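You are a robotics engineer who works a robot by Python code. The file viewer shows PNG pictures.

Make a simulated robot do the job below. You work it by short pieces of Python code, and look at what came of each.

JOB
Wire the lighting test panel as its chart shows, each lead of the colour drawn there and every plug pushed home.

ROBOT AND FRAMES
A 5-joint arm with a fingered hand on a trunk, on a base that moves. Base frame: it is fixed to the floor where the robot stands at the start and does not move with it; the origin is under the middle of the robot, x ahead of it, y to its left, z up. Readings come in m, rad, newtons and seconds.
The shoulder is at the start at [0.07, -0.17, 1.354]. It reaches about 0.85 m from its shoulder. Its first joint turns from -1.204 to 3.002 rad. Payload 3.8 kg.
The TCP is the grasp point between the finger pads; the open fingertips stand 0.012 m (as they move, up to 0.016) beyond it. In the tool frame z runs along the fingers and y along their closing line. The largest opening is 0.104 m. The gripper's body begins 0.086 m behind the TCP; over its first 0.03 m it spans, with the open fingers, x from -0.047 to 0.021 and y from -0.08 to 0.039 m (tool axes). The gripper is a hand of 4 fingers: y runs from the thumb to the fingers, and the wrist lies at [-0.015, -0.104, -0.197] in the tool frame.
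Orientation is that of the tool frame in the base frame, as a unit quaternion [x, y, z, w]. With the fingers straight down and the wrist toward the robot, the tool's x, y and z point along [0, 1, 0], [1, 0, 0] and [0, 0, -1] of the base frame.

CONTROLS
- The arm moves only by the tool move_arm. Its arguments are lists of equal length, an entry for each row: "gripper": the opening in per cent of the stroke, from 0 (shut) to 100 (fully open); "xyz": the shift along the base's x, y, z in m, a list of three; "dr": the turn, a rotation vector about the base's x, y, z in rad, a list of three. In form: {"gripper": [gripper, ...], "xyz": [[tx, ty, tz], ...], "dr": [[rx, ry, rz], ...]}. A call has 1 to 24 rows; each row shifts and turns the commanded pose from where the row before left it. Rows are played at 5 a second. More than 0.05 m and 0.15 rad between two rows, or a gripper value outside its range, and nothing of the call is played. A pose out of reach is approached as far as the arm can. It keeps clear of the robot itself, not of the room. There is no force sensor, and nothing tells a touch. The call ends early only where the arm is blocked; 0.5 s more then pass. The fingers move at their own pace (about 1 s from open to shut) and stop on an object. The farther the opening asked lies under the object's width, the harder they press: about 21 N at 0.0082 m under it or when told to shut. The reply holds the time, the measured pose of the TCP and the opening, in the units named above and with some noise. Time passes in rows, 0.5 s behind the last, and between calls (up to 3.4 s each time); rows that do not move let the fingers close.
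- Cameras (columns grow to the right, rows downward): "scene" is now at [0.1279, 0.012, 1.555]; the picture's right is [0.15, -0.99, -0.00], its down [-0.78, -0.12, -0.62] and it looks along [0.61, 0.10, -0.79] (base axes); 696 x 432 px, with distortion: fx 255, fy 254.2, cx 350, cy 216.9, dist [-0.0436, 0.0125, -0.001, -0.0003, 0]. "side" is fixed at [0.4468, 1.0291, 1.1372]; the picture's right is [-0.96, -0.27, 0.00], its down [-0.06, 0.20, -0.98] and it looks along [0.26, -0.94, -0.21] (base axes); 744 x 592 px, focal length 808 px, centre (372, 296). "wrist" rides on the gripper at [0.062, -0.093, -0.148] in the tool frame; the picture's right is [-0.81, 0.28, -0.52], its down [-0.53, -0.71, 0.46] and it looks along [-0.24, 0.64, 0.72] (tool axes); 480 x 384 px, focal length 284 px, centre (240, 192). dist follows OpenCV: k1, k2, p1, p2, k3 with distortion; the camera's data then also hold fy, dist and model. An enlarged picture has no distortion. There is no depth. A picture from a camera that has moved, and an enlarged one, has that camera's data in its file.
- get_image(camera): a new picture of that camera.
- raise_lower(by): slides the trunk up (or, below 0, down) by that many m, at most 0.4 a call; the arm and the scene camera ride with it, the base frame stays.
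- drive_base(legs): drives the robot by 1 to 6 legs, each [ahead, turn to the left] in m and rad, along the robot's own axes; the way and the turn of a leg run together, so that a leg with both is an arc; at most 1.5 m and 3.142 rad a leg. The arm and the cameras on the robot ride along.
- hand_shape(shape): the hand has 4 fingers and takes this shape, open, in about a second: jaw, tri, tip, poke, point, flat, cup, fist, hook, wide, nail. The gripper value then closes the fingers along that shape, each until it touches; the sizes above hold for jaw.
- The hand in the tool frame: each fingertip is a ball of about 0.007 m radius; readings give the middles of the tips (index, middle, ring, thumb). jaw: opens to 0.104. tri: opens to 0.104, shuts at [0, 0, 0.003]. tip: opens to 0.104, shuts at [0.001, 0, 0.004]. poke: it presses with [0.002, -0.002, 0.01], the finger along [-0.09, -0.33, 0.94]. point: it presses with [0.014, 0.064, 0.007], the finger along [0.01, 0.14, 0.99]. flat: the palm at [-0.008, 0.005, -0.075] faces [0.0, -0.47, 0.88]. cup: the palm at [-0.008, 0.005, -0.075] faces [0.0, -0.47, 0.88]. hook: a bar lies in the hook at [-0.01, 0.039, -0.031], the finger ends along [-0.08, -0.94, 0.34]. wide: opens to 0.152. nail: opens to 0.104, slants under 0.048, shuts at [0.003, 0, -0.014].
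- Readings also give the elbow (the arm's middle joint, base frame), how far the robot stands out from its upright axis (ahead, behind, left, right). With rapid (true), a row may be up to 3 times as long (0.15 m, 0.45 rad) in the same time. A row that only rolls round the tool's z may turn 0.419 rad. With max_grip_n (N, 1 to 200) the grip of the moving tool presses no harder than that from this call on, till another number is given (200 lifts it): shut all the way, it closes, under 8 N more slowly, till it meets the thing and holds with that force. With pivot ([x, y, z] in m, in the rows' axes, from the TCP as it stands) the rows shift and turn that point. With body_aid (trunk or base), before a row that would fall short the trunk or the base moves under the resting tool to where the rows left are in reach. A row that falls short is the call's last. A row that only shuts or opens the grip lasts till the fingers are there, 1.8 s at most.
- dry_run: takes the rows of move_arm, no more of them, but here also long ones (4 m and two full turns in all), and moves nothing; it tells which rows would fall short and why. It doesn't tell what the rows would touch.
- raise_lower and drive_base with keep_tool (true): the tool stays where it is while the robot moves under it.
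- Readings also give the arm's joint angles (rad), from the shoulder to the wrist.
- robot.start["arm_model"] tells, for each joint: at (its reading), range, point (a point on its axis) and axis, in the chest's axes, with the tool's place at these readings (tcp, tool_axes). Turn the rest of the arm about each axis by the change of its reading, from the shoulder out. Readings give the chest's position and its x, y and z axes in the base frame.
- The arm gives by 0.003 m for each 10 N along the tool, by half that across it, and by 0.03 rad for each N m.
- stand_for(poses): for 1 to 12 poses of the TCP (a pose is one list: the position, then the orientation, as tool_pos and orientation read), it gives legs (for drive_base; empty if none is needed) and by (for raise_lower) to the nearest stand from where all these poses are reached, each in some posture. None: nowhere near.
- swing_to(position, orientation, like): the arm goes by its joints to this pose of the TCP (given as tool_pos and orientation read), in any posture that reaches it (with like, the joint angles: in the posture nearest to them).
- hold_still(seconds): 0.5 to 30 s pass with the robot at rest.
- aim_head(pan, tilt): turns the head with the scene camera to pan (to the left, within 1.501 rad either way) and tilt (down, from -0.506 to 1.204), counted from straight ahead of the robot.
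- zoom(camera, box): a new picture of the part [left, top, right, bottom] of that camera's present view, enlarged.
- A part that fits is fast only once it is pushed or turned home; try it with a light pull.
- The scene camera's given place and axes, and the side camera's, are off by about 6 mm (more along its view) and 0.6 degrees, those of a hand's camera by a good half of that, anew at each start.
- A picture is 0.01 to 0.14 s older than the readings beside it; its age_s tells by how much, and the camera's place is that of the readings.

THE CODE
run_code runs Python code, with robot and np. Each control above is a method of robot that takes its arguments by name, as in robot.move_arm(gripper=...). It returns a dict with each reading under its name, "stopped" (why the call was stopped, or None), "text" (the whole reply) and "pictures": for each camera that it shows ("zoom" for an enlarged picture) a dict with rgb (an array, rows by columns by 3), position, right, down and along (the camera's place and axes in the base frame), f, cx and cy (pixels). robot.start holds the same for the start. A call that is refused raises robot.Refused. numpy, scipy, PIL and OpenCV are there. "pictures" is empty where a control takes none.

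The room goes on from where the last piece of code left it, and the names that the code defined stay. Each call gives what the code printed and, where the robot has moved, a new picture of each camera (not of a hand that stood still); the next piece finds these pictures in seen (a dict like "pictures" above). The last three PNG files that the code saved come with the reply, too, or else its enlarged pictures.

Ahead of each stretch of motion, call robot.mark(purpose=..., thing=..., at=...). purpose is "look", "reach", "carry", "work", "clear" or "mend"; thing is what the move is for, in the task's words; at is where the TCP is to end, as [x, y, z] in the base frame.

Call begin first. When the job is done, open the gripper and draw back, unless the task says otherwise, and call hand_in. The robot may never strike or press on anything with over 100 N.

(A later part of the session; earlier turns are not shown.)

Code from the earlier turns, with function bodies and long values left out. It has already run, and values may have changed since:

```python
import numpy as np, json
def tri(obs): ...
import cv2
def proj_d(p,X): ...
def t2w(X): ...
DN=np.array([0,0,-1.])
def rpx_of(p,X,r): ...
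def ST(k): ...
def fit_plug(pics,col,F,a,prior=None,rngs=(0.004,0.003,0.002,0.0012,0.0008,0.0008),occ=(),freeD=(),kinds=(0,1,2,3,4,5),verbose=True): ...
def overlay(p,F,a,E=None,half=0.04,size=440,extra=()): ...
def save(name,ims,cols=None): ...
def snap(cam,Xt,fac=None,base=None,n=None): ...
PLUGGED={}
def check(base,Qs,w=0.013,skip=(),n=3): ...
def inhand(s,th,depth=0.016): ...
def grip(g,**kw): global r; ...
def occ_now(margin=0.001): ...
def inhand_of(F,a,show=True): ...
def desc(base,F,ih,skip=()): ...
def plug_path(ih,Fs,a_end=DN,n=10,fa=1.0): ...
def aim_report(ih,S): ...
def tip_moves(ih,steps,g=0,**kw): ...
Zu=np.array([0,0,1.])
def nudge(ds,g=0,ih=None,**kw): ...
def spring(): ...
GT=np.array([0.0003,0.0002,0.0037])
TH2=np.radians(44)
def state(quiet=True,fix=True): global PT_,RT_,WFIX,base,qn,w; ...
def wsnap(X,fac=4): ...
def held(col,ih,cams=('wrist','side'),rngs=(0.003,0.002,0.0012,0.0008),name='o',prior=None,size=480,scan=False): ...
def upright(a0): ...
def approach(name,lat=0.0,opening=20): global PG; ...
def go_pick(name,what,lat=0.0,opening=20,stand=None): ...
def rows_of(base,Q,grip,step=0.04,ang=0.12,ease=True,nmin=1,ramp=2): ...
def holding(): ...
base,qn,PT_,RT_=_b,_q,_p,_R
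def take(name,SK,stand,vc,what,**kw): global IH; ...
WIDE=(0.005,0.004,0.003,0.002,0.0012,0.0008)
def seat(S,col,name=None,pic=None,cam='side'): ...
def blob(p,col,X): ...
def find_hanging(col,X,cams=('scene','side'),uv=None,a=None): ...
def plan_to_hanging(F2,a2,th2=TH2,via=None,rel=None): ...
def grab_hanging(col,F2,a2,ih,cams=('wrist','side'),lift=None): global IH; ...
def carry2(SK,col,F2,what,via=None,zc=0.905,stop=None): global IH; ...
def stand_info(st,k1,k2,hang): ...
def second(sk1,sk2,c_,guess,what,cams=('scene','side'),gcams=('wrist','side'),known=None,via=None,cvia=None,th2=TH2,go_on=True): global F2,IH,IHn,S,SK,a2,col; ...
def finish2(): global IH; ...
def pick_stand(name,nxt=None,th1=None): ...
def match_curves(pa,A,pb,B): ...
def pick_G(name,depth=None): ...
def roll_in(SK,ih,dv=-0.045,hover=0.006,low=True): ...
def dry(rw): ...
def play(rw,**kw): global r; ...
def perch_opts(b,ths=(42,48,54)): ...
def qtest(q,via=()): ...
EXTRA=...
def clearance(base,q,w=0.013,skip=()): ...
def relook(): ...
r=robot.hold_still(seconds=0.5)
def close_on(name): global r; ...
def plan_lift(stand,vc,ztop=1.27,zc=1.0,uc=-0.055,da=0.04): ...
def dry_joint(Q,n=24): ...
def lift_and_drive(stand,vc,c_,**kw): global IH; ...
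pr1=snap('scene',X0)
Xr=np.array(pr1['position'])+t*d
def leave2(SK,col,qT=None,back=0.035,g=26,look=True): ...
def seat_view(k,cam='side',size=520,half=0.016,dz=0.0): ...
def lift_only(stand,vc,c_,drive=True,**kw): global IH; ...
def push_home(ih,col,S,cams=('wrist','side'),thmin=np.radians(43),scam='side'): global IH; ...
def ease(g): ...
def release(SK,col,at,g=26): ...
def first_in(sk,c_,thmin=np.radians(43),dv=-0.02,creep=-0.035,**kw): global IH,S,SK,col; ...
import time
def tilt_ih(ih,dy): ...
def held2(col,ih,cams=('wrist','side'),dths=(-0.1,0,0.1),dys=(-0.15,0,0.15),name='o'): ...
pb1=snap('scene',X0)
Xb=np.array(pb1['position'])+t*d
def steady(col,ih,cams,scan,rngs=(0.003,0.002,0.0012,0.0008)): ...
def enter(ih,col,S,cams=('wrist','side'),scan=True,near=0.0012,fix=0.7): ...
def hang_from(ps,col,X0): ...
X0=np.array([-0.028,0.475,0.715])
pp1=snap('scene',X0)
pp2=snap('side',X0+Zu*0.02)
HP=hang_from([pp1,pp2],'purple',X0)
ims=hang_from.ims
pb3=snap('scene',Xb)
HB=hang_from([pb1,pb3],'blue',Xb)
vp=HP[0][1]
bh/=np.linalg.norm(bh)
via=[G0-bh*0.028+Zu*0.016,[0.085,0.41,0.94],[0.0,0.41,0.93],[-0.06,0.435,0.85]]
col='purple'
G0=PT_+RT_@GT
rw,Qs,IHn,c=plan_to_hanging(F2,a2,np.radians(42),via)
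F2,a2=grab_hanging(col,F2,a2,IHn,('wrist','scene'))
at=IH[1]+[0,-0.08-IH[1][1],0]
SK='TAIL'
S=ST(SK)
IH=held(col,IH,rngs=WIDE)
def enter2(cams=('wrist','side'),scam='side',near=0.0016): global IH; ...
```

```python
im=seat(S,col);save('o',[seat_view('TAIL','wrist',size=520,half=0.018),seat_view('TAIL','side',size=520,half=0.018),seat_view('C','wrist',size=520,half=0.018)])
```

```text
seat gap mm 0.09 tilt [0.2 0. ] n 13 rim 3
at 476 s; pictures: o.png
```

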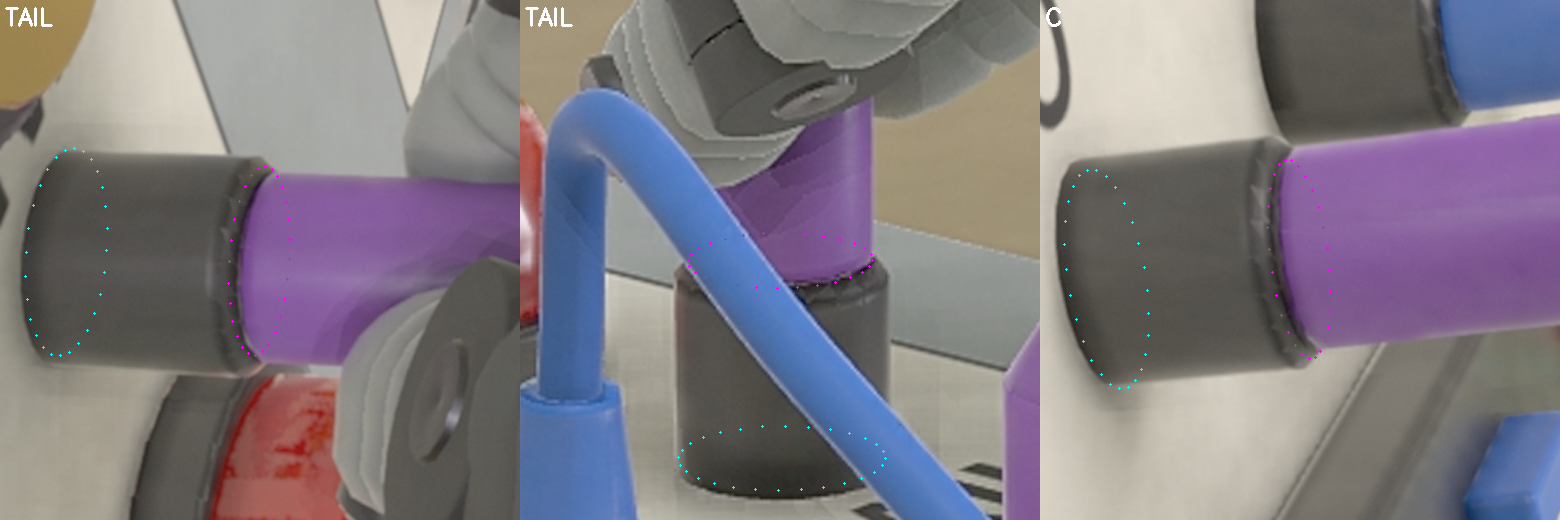

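```python
def pull(scam='side'):
    s2=spring();nudge([-s2*0.5,-s2*0.5+[0,0,0.002],[0,0,0.0022]]);push_home.s3=spring();save('o1',[seat(S,col,cam=scam)]);return seat.gap<0.0006
print(pull());PLUGGED['TAIL']='purple'
pr2=snap('scene',Xr);HR=hang_from([pr1,pr2],'red',Xr)
ihn=inhand(1,np.radians(42),0.0165)
for st in ([base[0],base[1],72.4],[-0.40,0.15,72],[-0.40,0.2,72],[-0.39,0.22,66],[-0.39,0.26,66]):
    st=np.array([st[0],st[1],np.radians(st[2]),base[3]]);print(st.round(3))
    for nm,F,sk in (('hb',HB[0],('bcord',)),('PUSH',ST('PUSH'),('PUSH','bcord')),('hr',HR[0],('rcord','bcord')),('OUTK',ST('OUTK'),('OUTK','rcord','bcord'))): print('   ',nm,desc(st,F,ihn,sk))
```

```text
spring mm [  1.6  -2.6 -10.3]
  clear [(0.0152, 'lampT', 'thumb', 0), (0.021, 'horn', 'thumb', 0)]
  t 476.6 off plan mm [  1.81  -2.22 -12.66] mrad [-7.9 10.2 -4.6] tips [0.0012, 0.0093, 0.0036] [-0.0006, -0.0114, 0.0026]
  spring mm [-0.1 -0.5  1.8]
  seat gap mm 0.25 tilt [1.  0.7] n 14 rim 3
True
blob [-0.0241  0.6352  0.7003] [0. 0.]
red hanging [-0.0245  0.6346  0.6859] [-0.0215 -0.0107 -0.9997] [33, 43]
[-0.399  0.038  1.264  1.354]
    hb b26 q[ 0.3  0.   0.6  0.1 -1.1] (0.0393, 'table', 'ring') see-11/8
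    PUSH b19 q[-0.1  0.2  1.8 -0.7 -0.8] (0.0142, 'button', 'thumb') see-13/15
    hr no
    OUTK b21 q[ 0.1  0.2  1.5 -0.6 -0.9] (0.0223, 'key', 'index') see-26/14
[-0.4    0.15   1.257  1.354]
    hb b24 q[-0.1  0.1  1.1 -0.1 -1. ] (0.0394, 'table', 'ring') see-7/8
    PUSH b22 q[-0.4  0.5  2.  -0.5 -0.6] (0.0137, 'button', 'thumb') see-5/15
    hr b26 q[ 0.3  0.   0.7  0.  -1.1] (0.0397, 'table', 'wrist') see-10/4
    OUTK b19 q[-0.2  0.3  1.8 -0.6 -0.7] (0.022, 'key', 'index') see-6/14
[-0.4    0.2    1.257  1.354]
    hb b24 q[-0.2  0.1  1.2 -0.  -1. ] (0.0395, 'table', 'ring') see-7/8
    PUSH b31 q[-0.6  0.7  2.  -0.3 -0.4] (0.0125, 'button', 'thumb') see-4/14
    hr b25 q[ 0.1  0.   0.9 -0.  -1. ] (0.0402, 'table', 'ring') see-9/4
    OUTK b21 q[-0.4  0.4  1.9 -0.6 -0.6] (0.0223, 'key', 'index') see-6/14
[-0.39   0.22   1.152  1.354]
    hb b20 q[-0.2  0.   1.3 -0.1 -1.1] (0.0397, 'table', 'ring') see-2/7
    PUSH b21 q[-0.6  0.5  2.  -0.5 -0.6] (0.014, 'button', 'thumb') see-10/15
    hr b22 q[ 0.1 -0.   1.  -0.  -1.1] (0.0405, 'table', 'ring') see-5/4
    OUTK b17 q[-0.3  0.2  2.  -0.6 -0.8] (0.0215, 'key', 'index') see-9/14
[-0.39   0.26   1.152  1.354]
    hb b20 q[-0.3  0.1  1.3 -0.  -1. ] (0.0398, 'table', 'ring') see-2/7
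    PUSH b28 q[-0.7  0.7  2.  -0.3 -0.5] (0.0128, 'button', 'thumb') see-7/15
    hr b21 q[-0.  -0.   1.1 -0.  -1.1] (0.0405, 'table', 'ring') see-3/4
    OUTK b18 q[-0.4  0.3  2.  -0.6 -0.7] (0.0217, 'key', 'index') see-10/14
at 477 s; pictures: scene, wrist, side, o1.png
```

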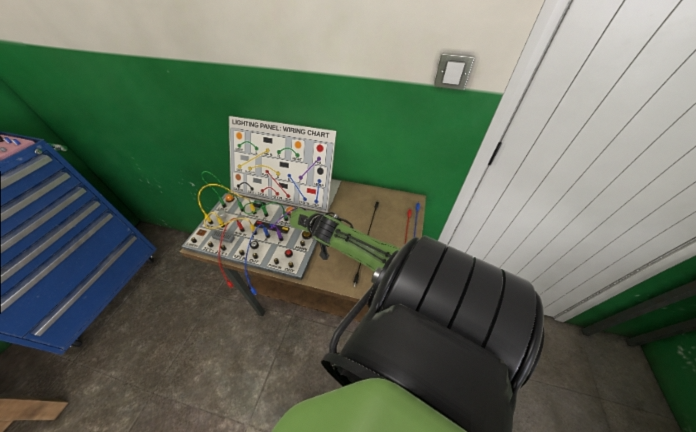

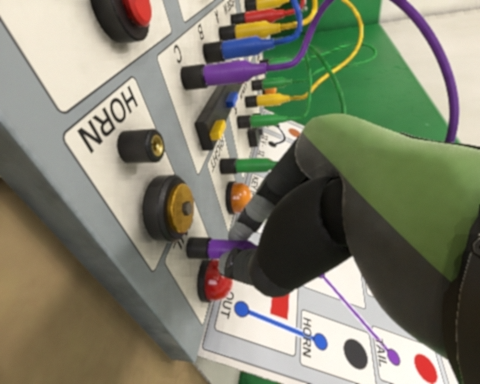

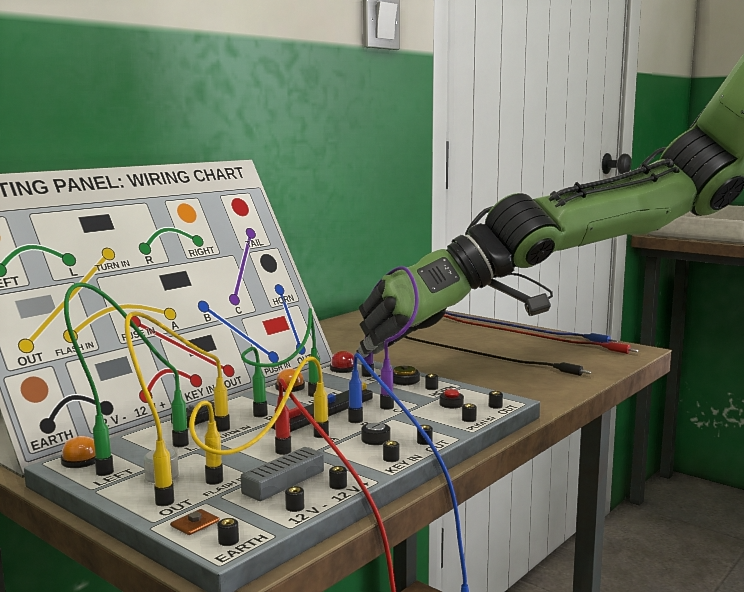

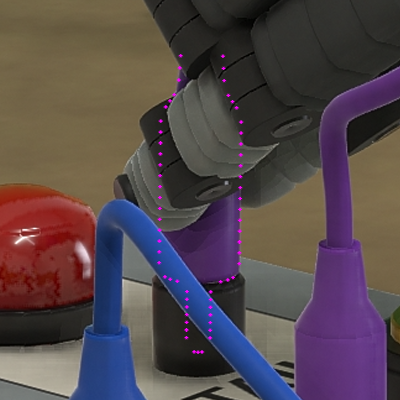

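```python
F2,a2=HB;col='blue';vb=F2[1]
EXTRA['bcord']=([[0.125,0.519,0.895],[0.115,0.528,0.915],[0.09,0.538,0.905],[0.0,vb,0.842],[-0.018,vb,0.80],[F2[0],vb,0.75]],0.004)
EXTRA['parch']=([[0.125,0.469,0.895],[0.12,0.465,0.92],[0.11,0.46,0.96],[0.125,0.455,0.99]],0.006)
release('TAIL','purple',F2);G0=PT_+RT_@GT;bh=np.array([RT_[0,2],RT_[1,2],0]);bh/=np.linalg.norm(bh)
via=[G0-bh*0.028+Zu*0.018+[0,-0.003,0],[0.125,0.37,0.93],[0.03,0.385,0.935],[-0.055,0.45,0.875],[-0.066,0.505,0.79]]
rw,Qs,IHn,c=plan_to_hanging(F2,a2,np.radians(42),via);print(check(base,Qs[2:],0.03,n=5));assert c[0][0]>0.006
robot.mark(purpose='reach',thing='blue lead, second plug',at=t2w(F2-a2*0.0165).round(3).tolist());play(rw);state(False)
ims=[seat(ST('TAIL'),'purple')]
ps=[wsnap(F2-a2*0.01,3),snap('scene',F2-a2*0.01)]
F_,a_,E=fit_plug(ps,col,F2,a2,occ=occ_now(0.001),prior=lambda F,a:np.concatenate([(F-F2)/0.0006,(a-a2)/0.015]),rngs=WIDE);print((F_-F2)*1e3)
save('o',ims+[overlay(p,F_,a_,e,size=400) for p,e in zip(ps,E)])
```

```text
grasp q [ 0.34  0.02  0.65 -0.05 -1.01] y [-0.41  0.91 -0.02] [(0.0001, 'bcord', 'ring'), (0.0351, 'table', 'ring')]
14 [(0.0257, 'TAIL', 'index', 0), (0.0257, 'bcord', 'index', 11), (0.0274, 'horn', 'thumb', 0)]
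[(0.0257, 'TAIL', 'index', 0), (0.0257, 'bcord', 'index', 11), (0.0274, 'horn', 'thumb', 0), (0.0348, 'parch', 'mid', 0), (0.0442, 'table', 'thumb', 10)]
t 481.5 base [-0.4003  0.0363  1.2644  1.3535] q [ 0.169 -0.003  0.99  -0.218 -1.031] pinch [-0.0469  0.5179  0.7256] w 0.0356 tips [-0.0003, 0.024, 0.0039] [-0.0003, -0.0246, 0.0032]
  seat gap mm 0.2 tilt [0.1 0.5] n 37 rim 3
fit F [-0.0265  0.5359  0.6867] a [-0.0359 -0.0282 -0.999 ] n [48, 3] inl [48, 2] sd mm [0.4  0.58 0.4 ] deg [0.1 0.7] {}
[-0.5914 -1.5753 -1.9645]
at 481 s; pictures: scene, wrist, side, o.png
```

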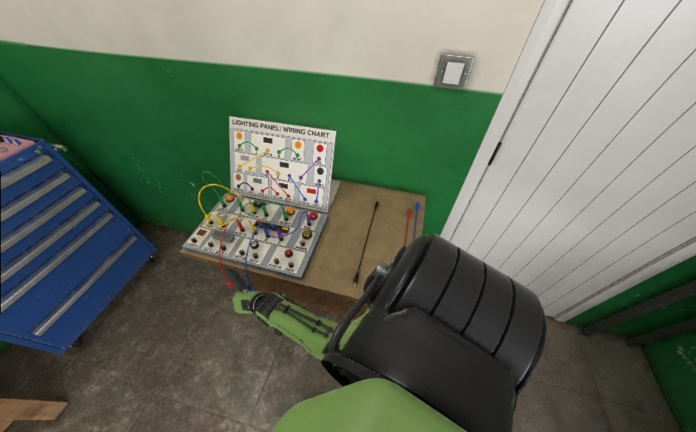

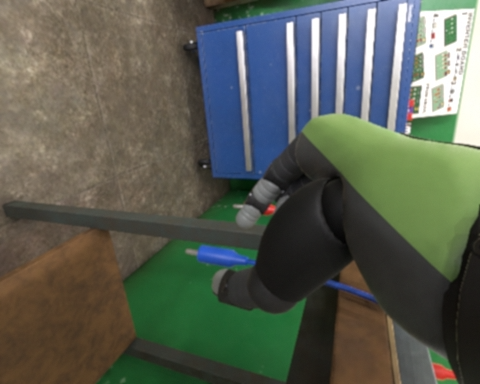

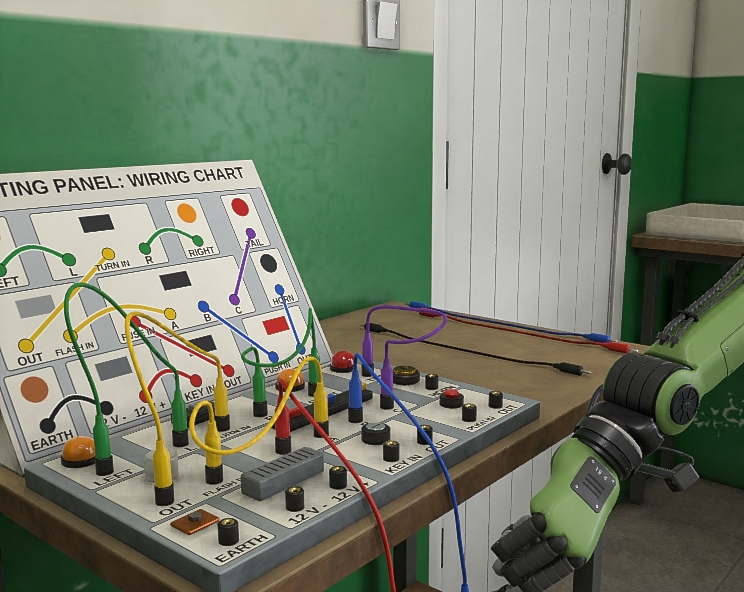

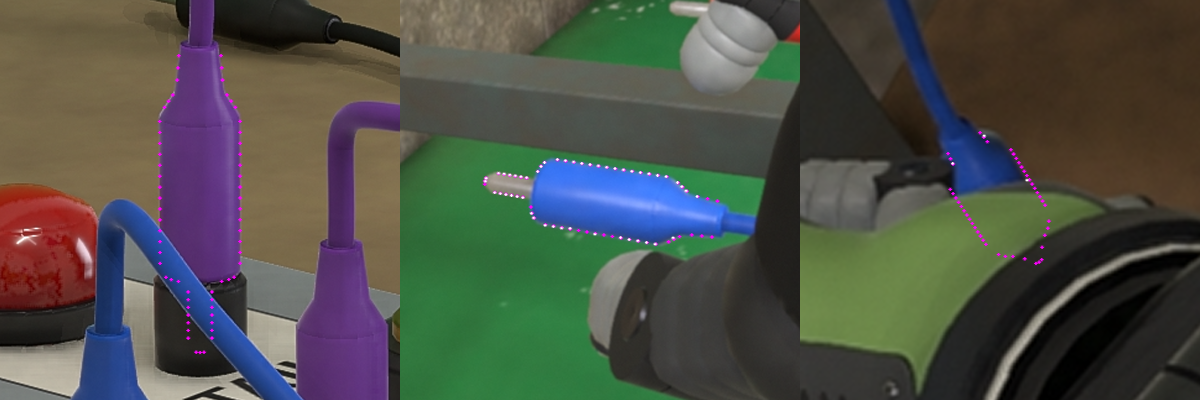

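```python
EXTRA.pop('bcord');EXTRA.pop('parch')
F2,a2=grab_hanging(col,F_,a_,IHn,('wrist','scene'));at=IH[1]+[0,-0.08-IH[1][1],0];IH=(IH[0]+[0,-0.002,0],at/np.linalg.norm(at));print(r['width'],r['fingertips'][0],r['fingertips'][3])
SK='PUSH';S=ST(SK);carry2(SK,col,F2,'blue lead, second plug to PUSH IN');IH=held(col,IH,rngs=WIDE);aim_report(IH,S)
```

```text
fit F [-0.0267  0.5356  0.6869] a [-0.0298 -0.0189 -0.9994] n [50, 3] inl [50, 3] sd mm [0.26 0.38 0.26] deg [0.1 0.5] {}
  moved mm [-0.2 -0.3  0.2]
  [(0.0387, 'table', 'wrist', 4), (0.0522, 'panel', 'wrist', 4), (0.0638, 'rcord', 'ring', 4)]
  err mm [-1.2  1.5 -0.7]
0.0056 [0.001, 0.0103, 0.0031] [0.0, -0.0083, 0.0027]
  carry 13 [(0.013, 'table', 'thumb', 3), (0.0271, 'panel', 'thumb', 5), (0.0275, 'button', 'thumb', 12)] b 22
  wrist fix mm [ 1.5  2.6 -0.3] ['PUSH', 'OUTP', 'OUTK'] rms 0.19
t 488.6 base [-0.4008  0.0381  1.2625  1.3535] q [-0.116  0.27   1.8   -0.635 -0.701] pinch [0.0391 0.4458 0.8897] w 0.0 tips [0.002, 0.0034, 0.0043] [-0.0018, -0.0026, 0.0024]
Traceback (most recent call last):
  File "code140", line 3, in <module>
    SK='PUSH';S=ST(SK);carry2(SK,col,F2,'blue lead, second plug to PUSH IN');IH=held(col,IH,rngs=WIDE);aim_report(IH,S)
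                       ~~~~~~^^^^^^^^^^^^^^^^^^^^^^^^^^^^^^^^^^^^^^^^^^^^^^^
  File "code67", line 23, in carry2
    play(rw);state(False);holding()
                          ~~~~~~~^^
  File "code63", line 24, in holding
    if not 0.0185<g<0.0275: raise RuntimeError(f'tip gap {g}: not holding?')
                            ^^^^^^^^^^^^^^^^^^^^^^^^^^^^^^^^^^^^^^^^^^^^^^^^
RuntimeError: tip gap 0.006: not holding?
at 489 s; pictures: scene, wrist, side, o1.png
```

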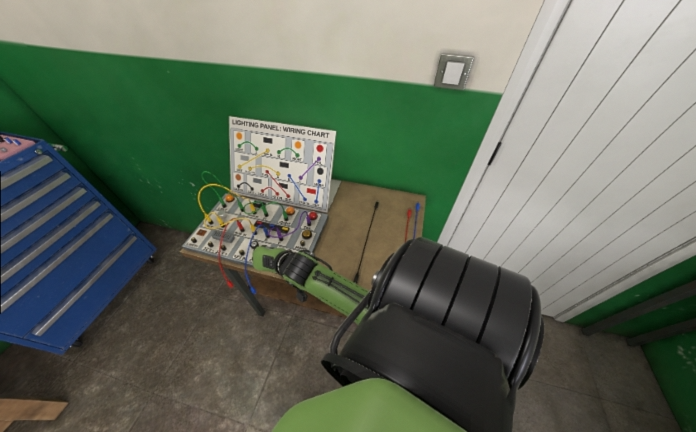

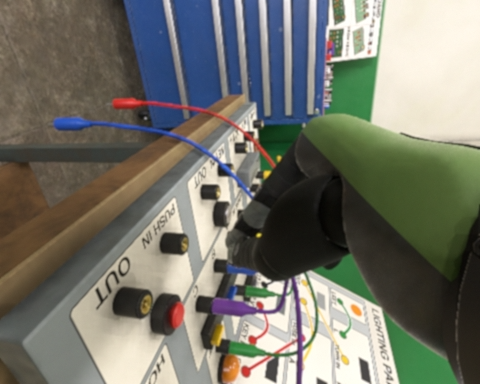

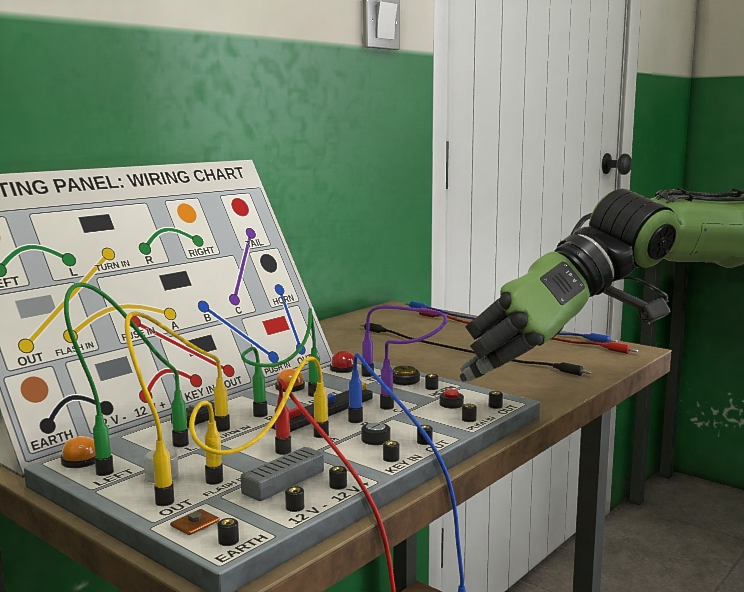

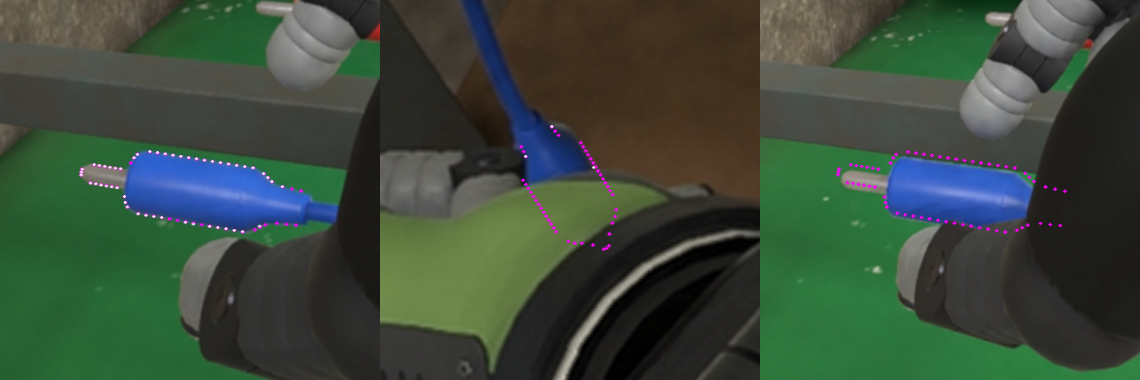

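```python
state(False);X0=F2-a2*0.015
pw_=wsnap(X0,4);ps_=snap('scene',X0);psd=snap('side',X0+Zu*0.03)
HB2=hang_from([pw_,ps_],'blue',X0);ims=hang_from.ims;print((HB2[0]-F2)*1e3,(HB2[0]-HB[0])*1e3)
F_,a_,E=fit_plug([pw_,ps_,psd],'blue',*HB2,rngs=WIDE);ims+=[overlay(psd,F_,a_,E[2],size=360)]
Xr=HR[0]-HR[1]*0.015;prw=wsnap(Xr,4);pr3=snap('scene',Xr);HR2=hang_from([prw,pr3],'red',Xr);print((HR2[0]-HR[0])*1e3);save('o',ims+hang_from.ims,3)
```

```text
wrist fix mm [ 1.5  2.6 -0.3] ['PUSH', 'OUTP', 'OUTK'] rms 0.19
t 488.6 base [-0.4008  0.0381  1.2625  1.3535] q [-0.116  0.27   1.8   -0.635 -0.701] pinch [0.0391 0.4458 0.8897] w 0.0 tips [0.002, 0.0034, 0.0043] [-0.0018, -0.0026, 0.0024]
blob [-0.022   0.5431  0.6971] [0. 0.]
blue hanging [-0.022   0.5426  0.6833] [-0.0171 -0.0199 -0.9997] [49, 35]
[ 4.6672  6.9846 -3.5992] [ 3.8613  5.0957 -5.3619]
fit F [-0.022   0.5426  0.6833] a [-0.0175 -0.0201 -0.9996] n [49, 37, 0] inl [47, 37, 0] sd mm [0.06 0.14 0.18] deg [0.1 0.3] {}
blob [-0.0246  0.6337  0.7029] [0.0003 0.0003]
red hanging [-0.0243  0.6346  0.6864] [-0.0253 -0.0251 -0.9994] [50, 42]
[0.2095 0.0218 0.5479]
at 489 s; pictures: o.png
```

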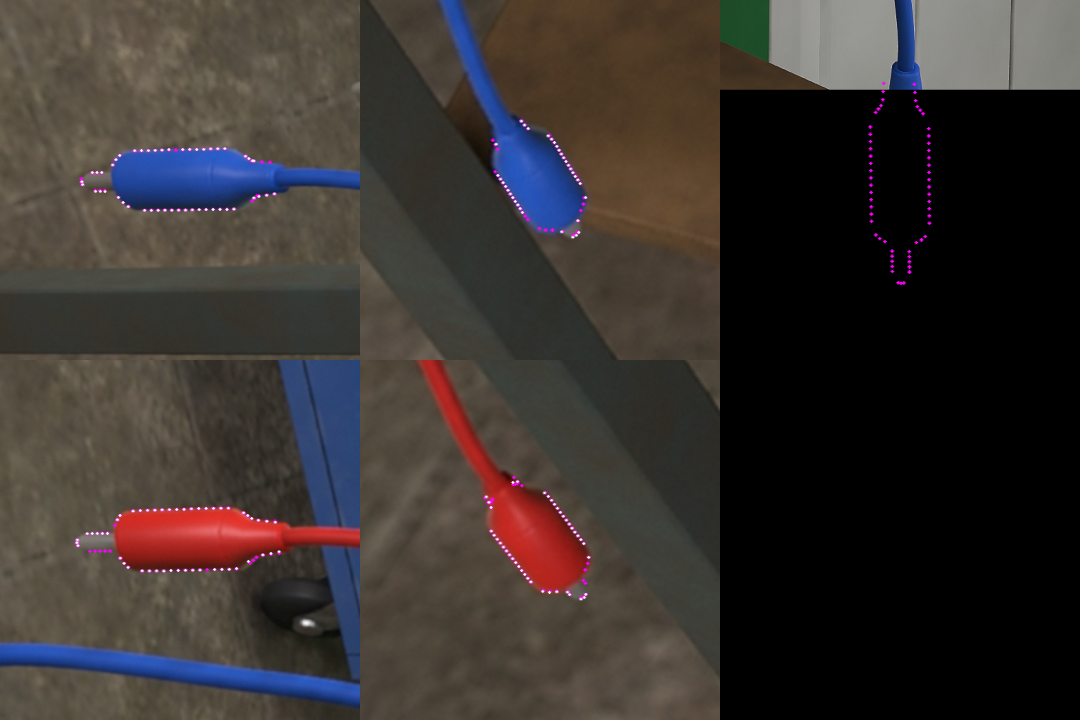

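```python
def holding(lo=0.0198):
    tp=np.array(r['fingertips']);g=np.linalg.norm(tp[0]-tp[3])
    if not lo<g<0.0275: raise RuntimeError(f'tip gap {g}: not holding well?')
HR=HR2;F2,a2=HB2;F2=F2+[-0.0004,-0.0002,0];vb=F2[1]
EXTRA['bcord']=([[0.125,0.519,0.895],[0.115,0.528,0.915],[0.09,0.538,0.905],[0.0,vb,0.842],[-0.016,vb,0.80],[F2[0],vb,0.75]],0.004)
via=[[-0.015,0.45,0.893],[-0.058,0.485,0.84],[-0.062,0.512,0.775]]
rw,Qs,IHn,c=plan_to_hanging(F2,a2,np.radians(41),via);print(check(base,Qs,0.03,n=5));assert c[0][0]>0.006
robot.mark(purpose='mend',thing='blue lead, second plug (first pinch slipped)',at=t2w(F2-a2*0.0165).round(3).tolist());play(rw);state(False);EXTRA.pop('bcord')
F2,a2=grab_hanging(col,F2,a2,IHn,('wrist','scene'));at=IH[1]+[0,-0.08-IH[1][1],0];IH=(IH[0]+[0,-0.002,0],at/np.linalg.norm(at));print(r['width'],r['fingertips'][0],r['fingertips'][3])
SK='PUSH';S=ST(SK);carry2(SK,col,F2,'blue lead, second plug to PUSH IN');IH=held(col,IH,rngs=WIDE);aim_report(IH,S)
```

```text
grasp q [ 0.39  0.02  0.5   0.11 -1.06] y [-0.44  0.9  -0.01] [(0.0035, 'bcord', 'ring'), (0.0365, 'table', 'wrist')]
9 [(0.0306, 'bcord', 'index', 5), (0.0392, 'table', 'thumb', 2), (0.0416, 'panel', 'thumb', 1)]
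[(0.0249, 'button', 'thumb', 0), (0.0283, 'PUSH', 'thumb', 0), (0.0306, 'bcord', 'index', 7), (0.0328, 'OUTP', 'thumb', 0), (0.0392, 'table', 'thumb', 4)]
t 491.5 base [-0.4004  0.0363  1.2645  1.3535] q [ 0.187 -0.007  0.89  -0.084 -1.086] pinch [-0.0476  0.5203  0.7167] w 0.0353 tips [-0.0004, 0.0241, 0.0038] [0.0002, -0.0257, 0.0028]
fit F [-0.0222  0.5421  0.6827] a [-0.0198 -0.0247 -0.9995] n [35, 34] inl [31, 34] sd mm [0.12 0.17 0.15] deg [0.1 0.6] {}
  moved mm [ 0.2 -0.2 -0.6]
  [(0.0359, 'table', 'wrist', 5), (0.0496, 'panel', 'wrist', 5), (0.0569, 'rcord', 'ring', 5)]
  err mm [-0.9  2.8  0.9]
Traceback (most recent call last):
  File "code142", line 9, in <module>
    F2,a2=grab_hanging(col,F2,a2,IHn,('wrist','scene'));at=IH[1]+[0,-0.08-IH[1][1],0];IH=(IH[0]+[0,-0.002,0],at/np.linalg.norm(at));print(r['width'],r['fingertips'][0],r['fingertips'][3])
          ~~~~~~~~~~~~^^^^^^^^^^^^^^^^^^^^^^^^^^^^^^^^^
  File "code67", line 12, in grab_hanging
    grip(0);state();holding();IH=(RT_.T@(F2-PT_),RT_.T@a2);IH=(IH[0]*[1,0,1],IH[1]);return F2,a2
                    ~~~~~~~^^
  File "code142", line 3, in holding
    if not lo<g<0.0275: raise RuntimeError(f'tip gap {g}: not holding well?')
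                        ^^^^^^^^^^^^^^^^^^^^^^^^^^^^^^^^^^^^^^^^^^^^^^^^^^^^^
RuntimeError: tip gap 0.019539959058298972: not holding well?
at 495 s; pictures: scene, wrist, side, o1.png
```

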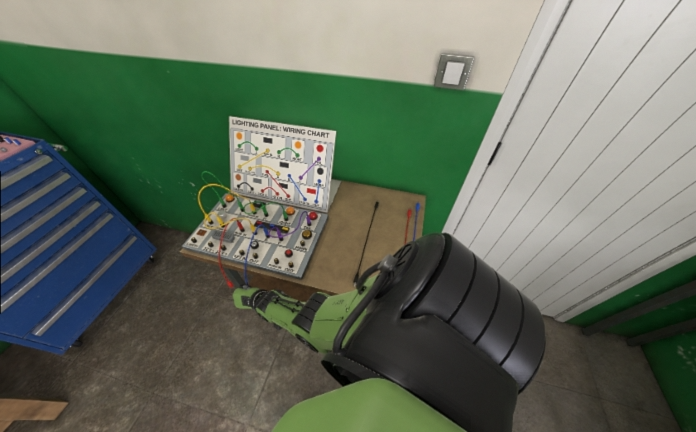

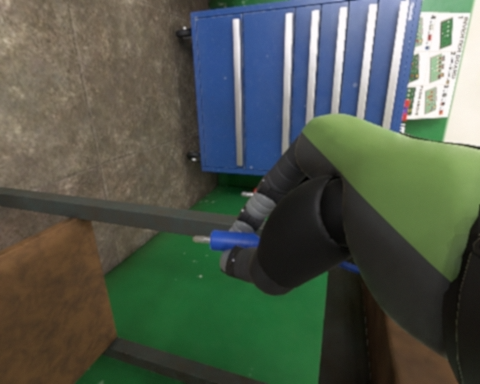

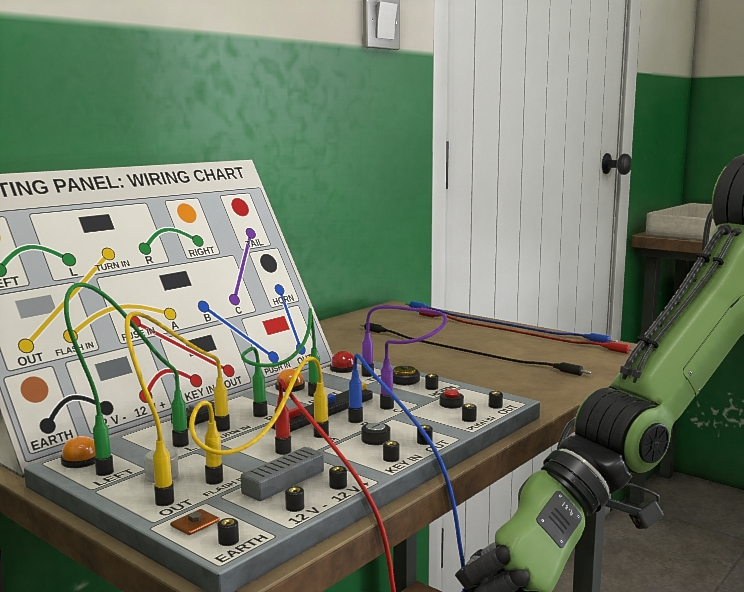

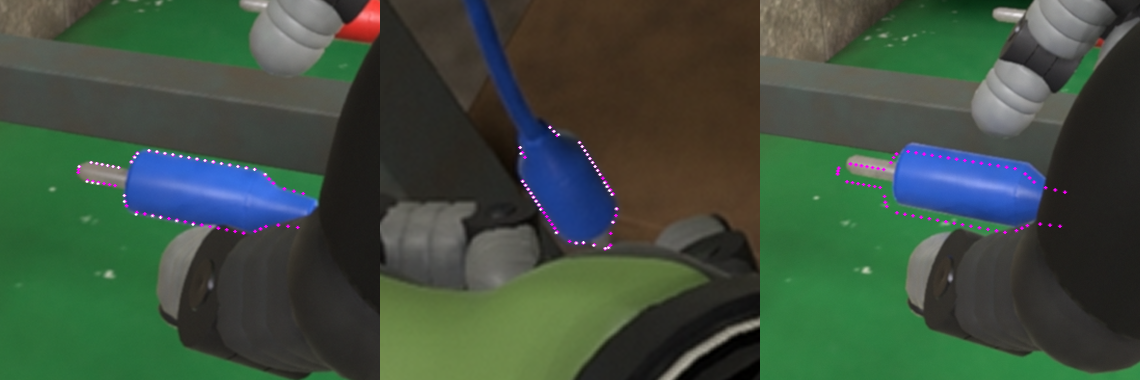

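```python
r=robot.hold_still(seconds=0.5);state(False)
ih=(RT_.T@(F2-PT_)*[1,0,1],RT_.T@a2);F=PT_+RT_@ih[0];a=RT_@ih[1]
ps=[wsnap(F-a*0.01,4),snap('side',F-a*0.03),snap('scene',F-a*0.01)]
F,a,E=fit_plug(ps[:1],col,F,a,occ=occ_now(-0.001),rngs=WIDE);ih=inhand_of(F,a)
tp=np.array(r['fingertips']);C=[PT_+RT_@tp[i] for i in (0,3)];ims=[]
for p in ps:
    p=dict(p);im=p['rgb'].copy()
    for c in C:
        uv=proj_d(p,c);s=rpx_of(p,c,1)
        for t in np.linspace(0,2*np.pi,24,endpoint=False): cv2.circle(im,(int(round(uv[0]+0.007*s*np.cos(t))),int(round(uv[1]+0.007*s*np.sin(t)))),0 if s<2500 else 1,(0,255,255),-1)
    p['rgb']=im;ims.append(overlay(p,F,a,size=520,half=0.04))
save('o',ims)
```

```text
t 495.2 base [-0.4005  0.0372  1.2645  1.3538] q [ 0.402  0.015  0.471  0.12  -1.059] pinch [-0.0229  0.545   0.7001] w 0.0071 tips [0.0018, 0.0092, 0.0033] [0.0001, -0.0102, 0.0017]
fit F [-0.0303  0.5382  0.6864] a [-0.0008 -0.1248 -0.9922] n [43] inl [43] sd mm [0.53 0.88 0.48] deg [0.2 0.8] {}
in hand: F [ 0.017  -0.0025  0.0058] a [ 0.7703 -0.1011  0.6296] theta 39.3 depth mm 14.7 off mm [ 4.8 -0.5 -5.9]
at 495 s; pictures: scene, wrist, side, o.png
```

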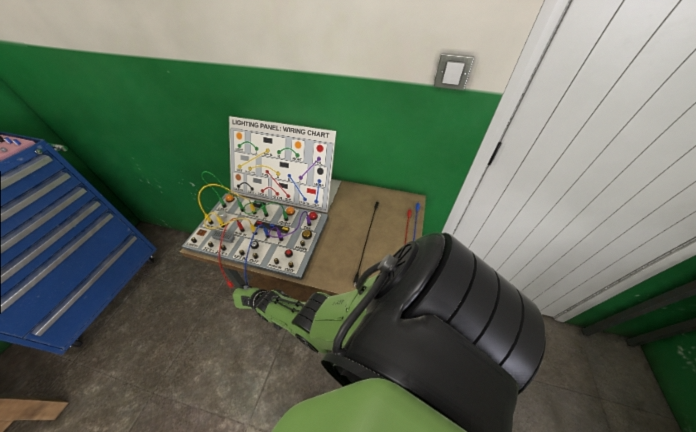

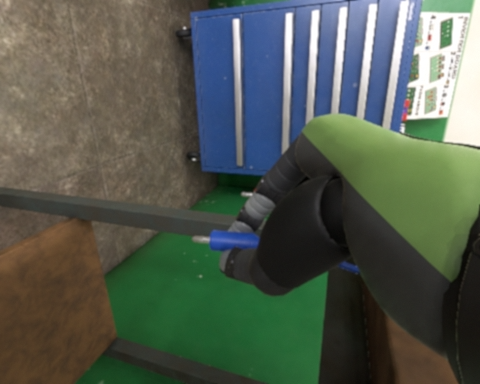

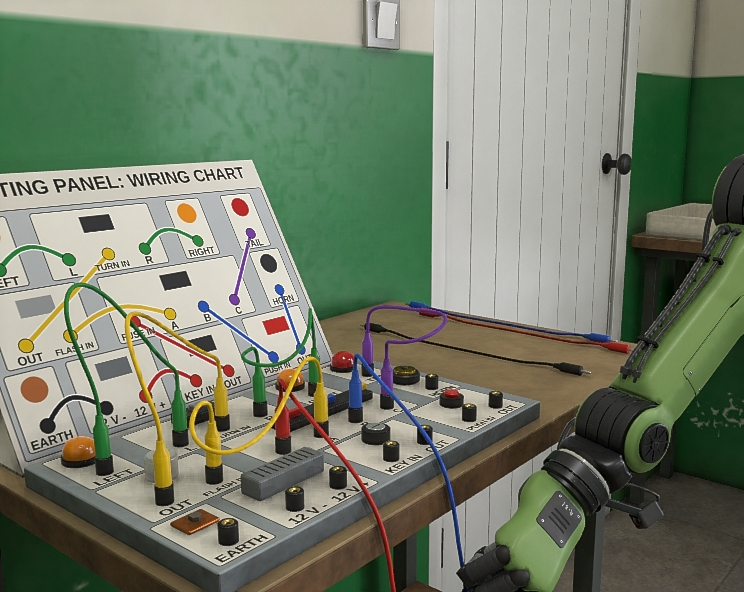

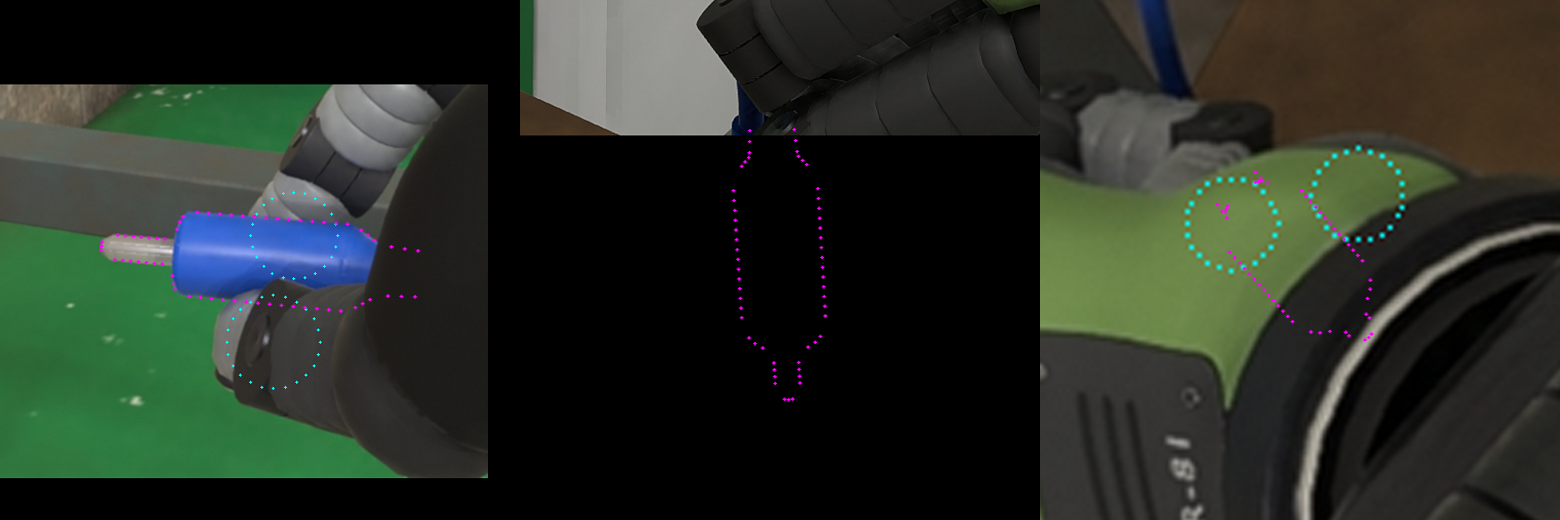

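```python
robot.mark(purpose='mend',thing='blue plug, pinch off its middle',at=t2w(F2-a2*0.0165).round(3).tolist())
grip(26);r=robot.hold_still(seconds=1.0);state(False);time.sleep(4)
def look_hang(F2,a2,sp=0.001,name='o'):
    ps=[wsnap(F2-a2*0.01,4),snap('side',F2-a2*0.035)]
    F,a,E=fit_plug(ps,col,F2,a2,occ=occ_now(0.001),prior=lambda F,a:np.concatenate([(F-F2)/sp,(a-a2)/0.02]),rngs=WIDE);print('  moved',((F-F2)*1e3).round(1));inhand_of(F,a)
    save(name,[overlay(p,F,a,e,size=520,half=0.045) for p,e in zip(ps,E)]);return F,a
F_,a_=look_hang(F2,a2);time.sleep(3);F_,a_=look_hang(F2,a2)
```

```text
t 497.7 base [-0.4005  0.0372  1.2645  1.3537] q [ 0.402  0.016  0.471  0.12  -1.059] pinch [-0.0228  0.5449  0.7001] w 0.028 tips [-0.0004, 0.0207, 0.0045] [0.0, -0.0215, 0.0025]
fit F [-0.0269  0.5421  0.6845] a [-0.0388 -0.02   -0.999 ] n [42, 0] inl [42, 0] sd mm [0.31 0.5  0.27] deg [0.1 0.6] {}
  moved [-4.5 -0.3  1.2]
in hand: F [ 0.0151 -0.0004  0.0106] a [0.7662 0.0098 0.6425] theta 40.0 depth mm 16.3 off mm [ 2.8 -0.1 -3.4]
fit F [-0.0269  0.5421  0.6845] a [-0.0375 -0.0211 -0.9991] n [44, 0] inl [44, 0] sd mm [0.32 0.51 0.28] deg [0.1 0.6] {}
  moved [-4.4 -0.3  1.2]
in hand: F [ 0.0151 -0.0004  0.0106] a [0.7658 0.0083 0.643 ] theta 40.0 depth mm 16.3 off mm [ 2.8 -0.1 -3.4]
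at 498 s; pictures: scene, wrist, side, o.png
```

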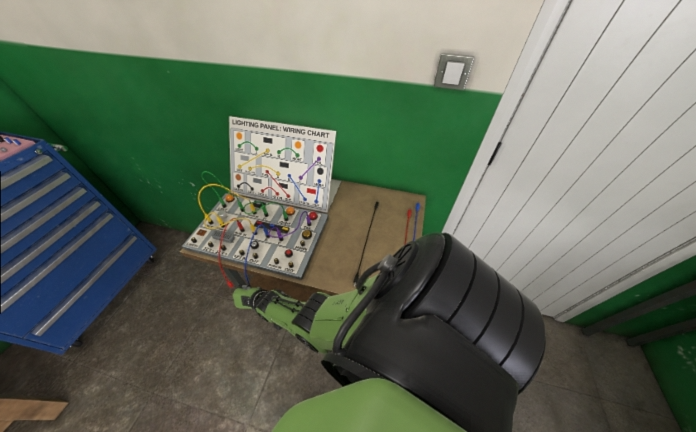

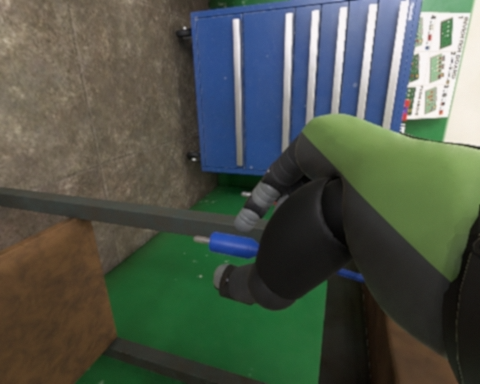

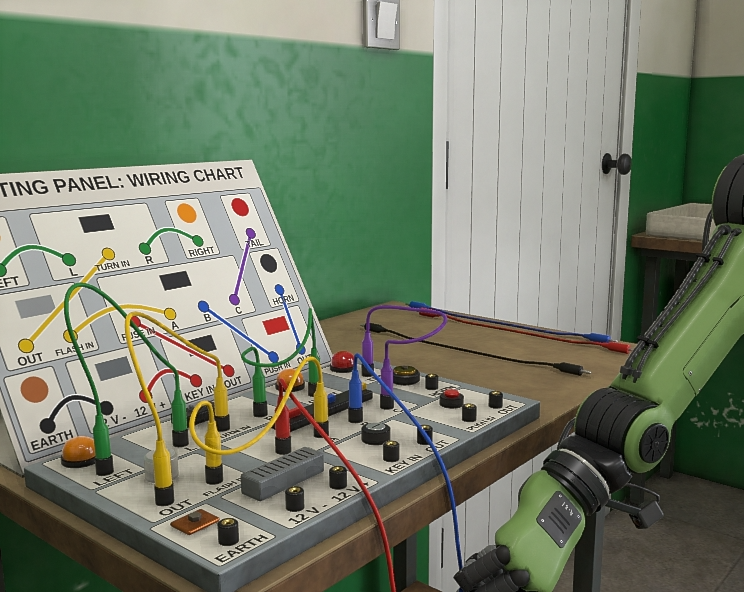

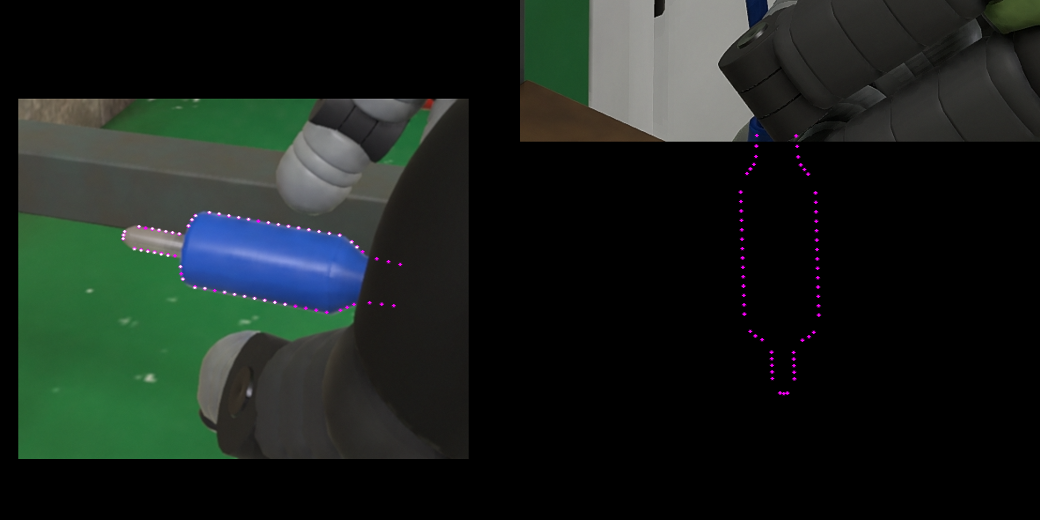

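```python
bt=np.array([-0.643,0,0.766]);dF=RT_@(bt*(-0.0028)+np.array([0,0.0021,0]));dF[2]=0
F1=PT_+RT_@IHn[0];Q=plug_path(IHn,[F1+dF],RT_@IHn[1],n=3);rw,Qs=rows_of(base,Q,(26,24),step=0.003,nmin=2);play(rw);state()
Fh=PT_+RT_@IHn[0];F_,a_=look_hang(Fh,a_,sp=0.0005,name='o1')
grip(0);state(False)
ih=(IHn[0]+[0,-0.001,0],IHn[1]);F=PT_+RT_@ih[0];a=RT_@ih[1];p=wsnap(F-a*0.01,4);tp=np.array(r['fingertips']);m=PT_+RT_@(tp[0]+tp[3])/2
F,a,E=fit_plug([p],col,F,a,occ=occ_now(-0.001),rngs=WIDE,prior=lambda F,a:np.array([((F+a*((m-F)@a)-m)@RT_[:,1]-0.0005)/0.00005]));IH=inhand_of(F,a);save('o',[overlay(p,F,a,E[0],size=520,half=0.04)]);print(np.linalg.norm(tp[0]-tp[3]))
```

```text
fit F [-0.0257  0.5423  0.6838] a [-0.0398 -0.031  -0.9987] n [36, 0] inl [35, 0] sd mm [0.42 0.65 0.35] deg [0.2 0.6] {}
  moved [-0.3 -1.6  0.6]
in hand: F [ 0.013  -0.0011  0.0134] a [0.7688 0.0002 0.6395] theta 39.8 depth mm 16.0 off mm [ 0.3 -1.4 -0.3]
t 500.2 base [-0.4003  0.0362  1.2643  1.3539] q [ 0.401  0.012  0.471  0.12  -1.061] pinch [-0.0252  0.5443  0.6998] w 0.0103 tips [0.0023, 0.0099, 0.0024] [-0.0014, -0.012, 0.0019]
fit F [-0.0276  0.5405  0.6854] a [-0.001  -0.116  -0.9933] n [40] inl [40] sd mm [0.11 0.16 0.09] deg [0.1 0.6] {}
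in hand: F [ 0.0135 -0.002   0.0105] a [ 0.7675 -0.0932  0.6342] theta 39.6 depth mm 15.4 off mm [ 1.2  0.5 -1.4]
0.02221598523586114
at 500 s; pictures: scene, wrist, side, o1.png, o.png
```

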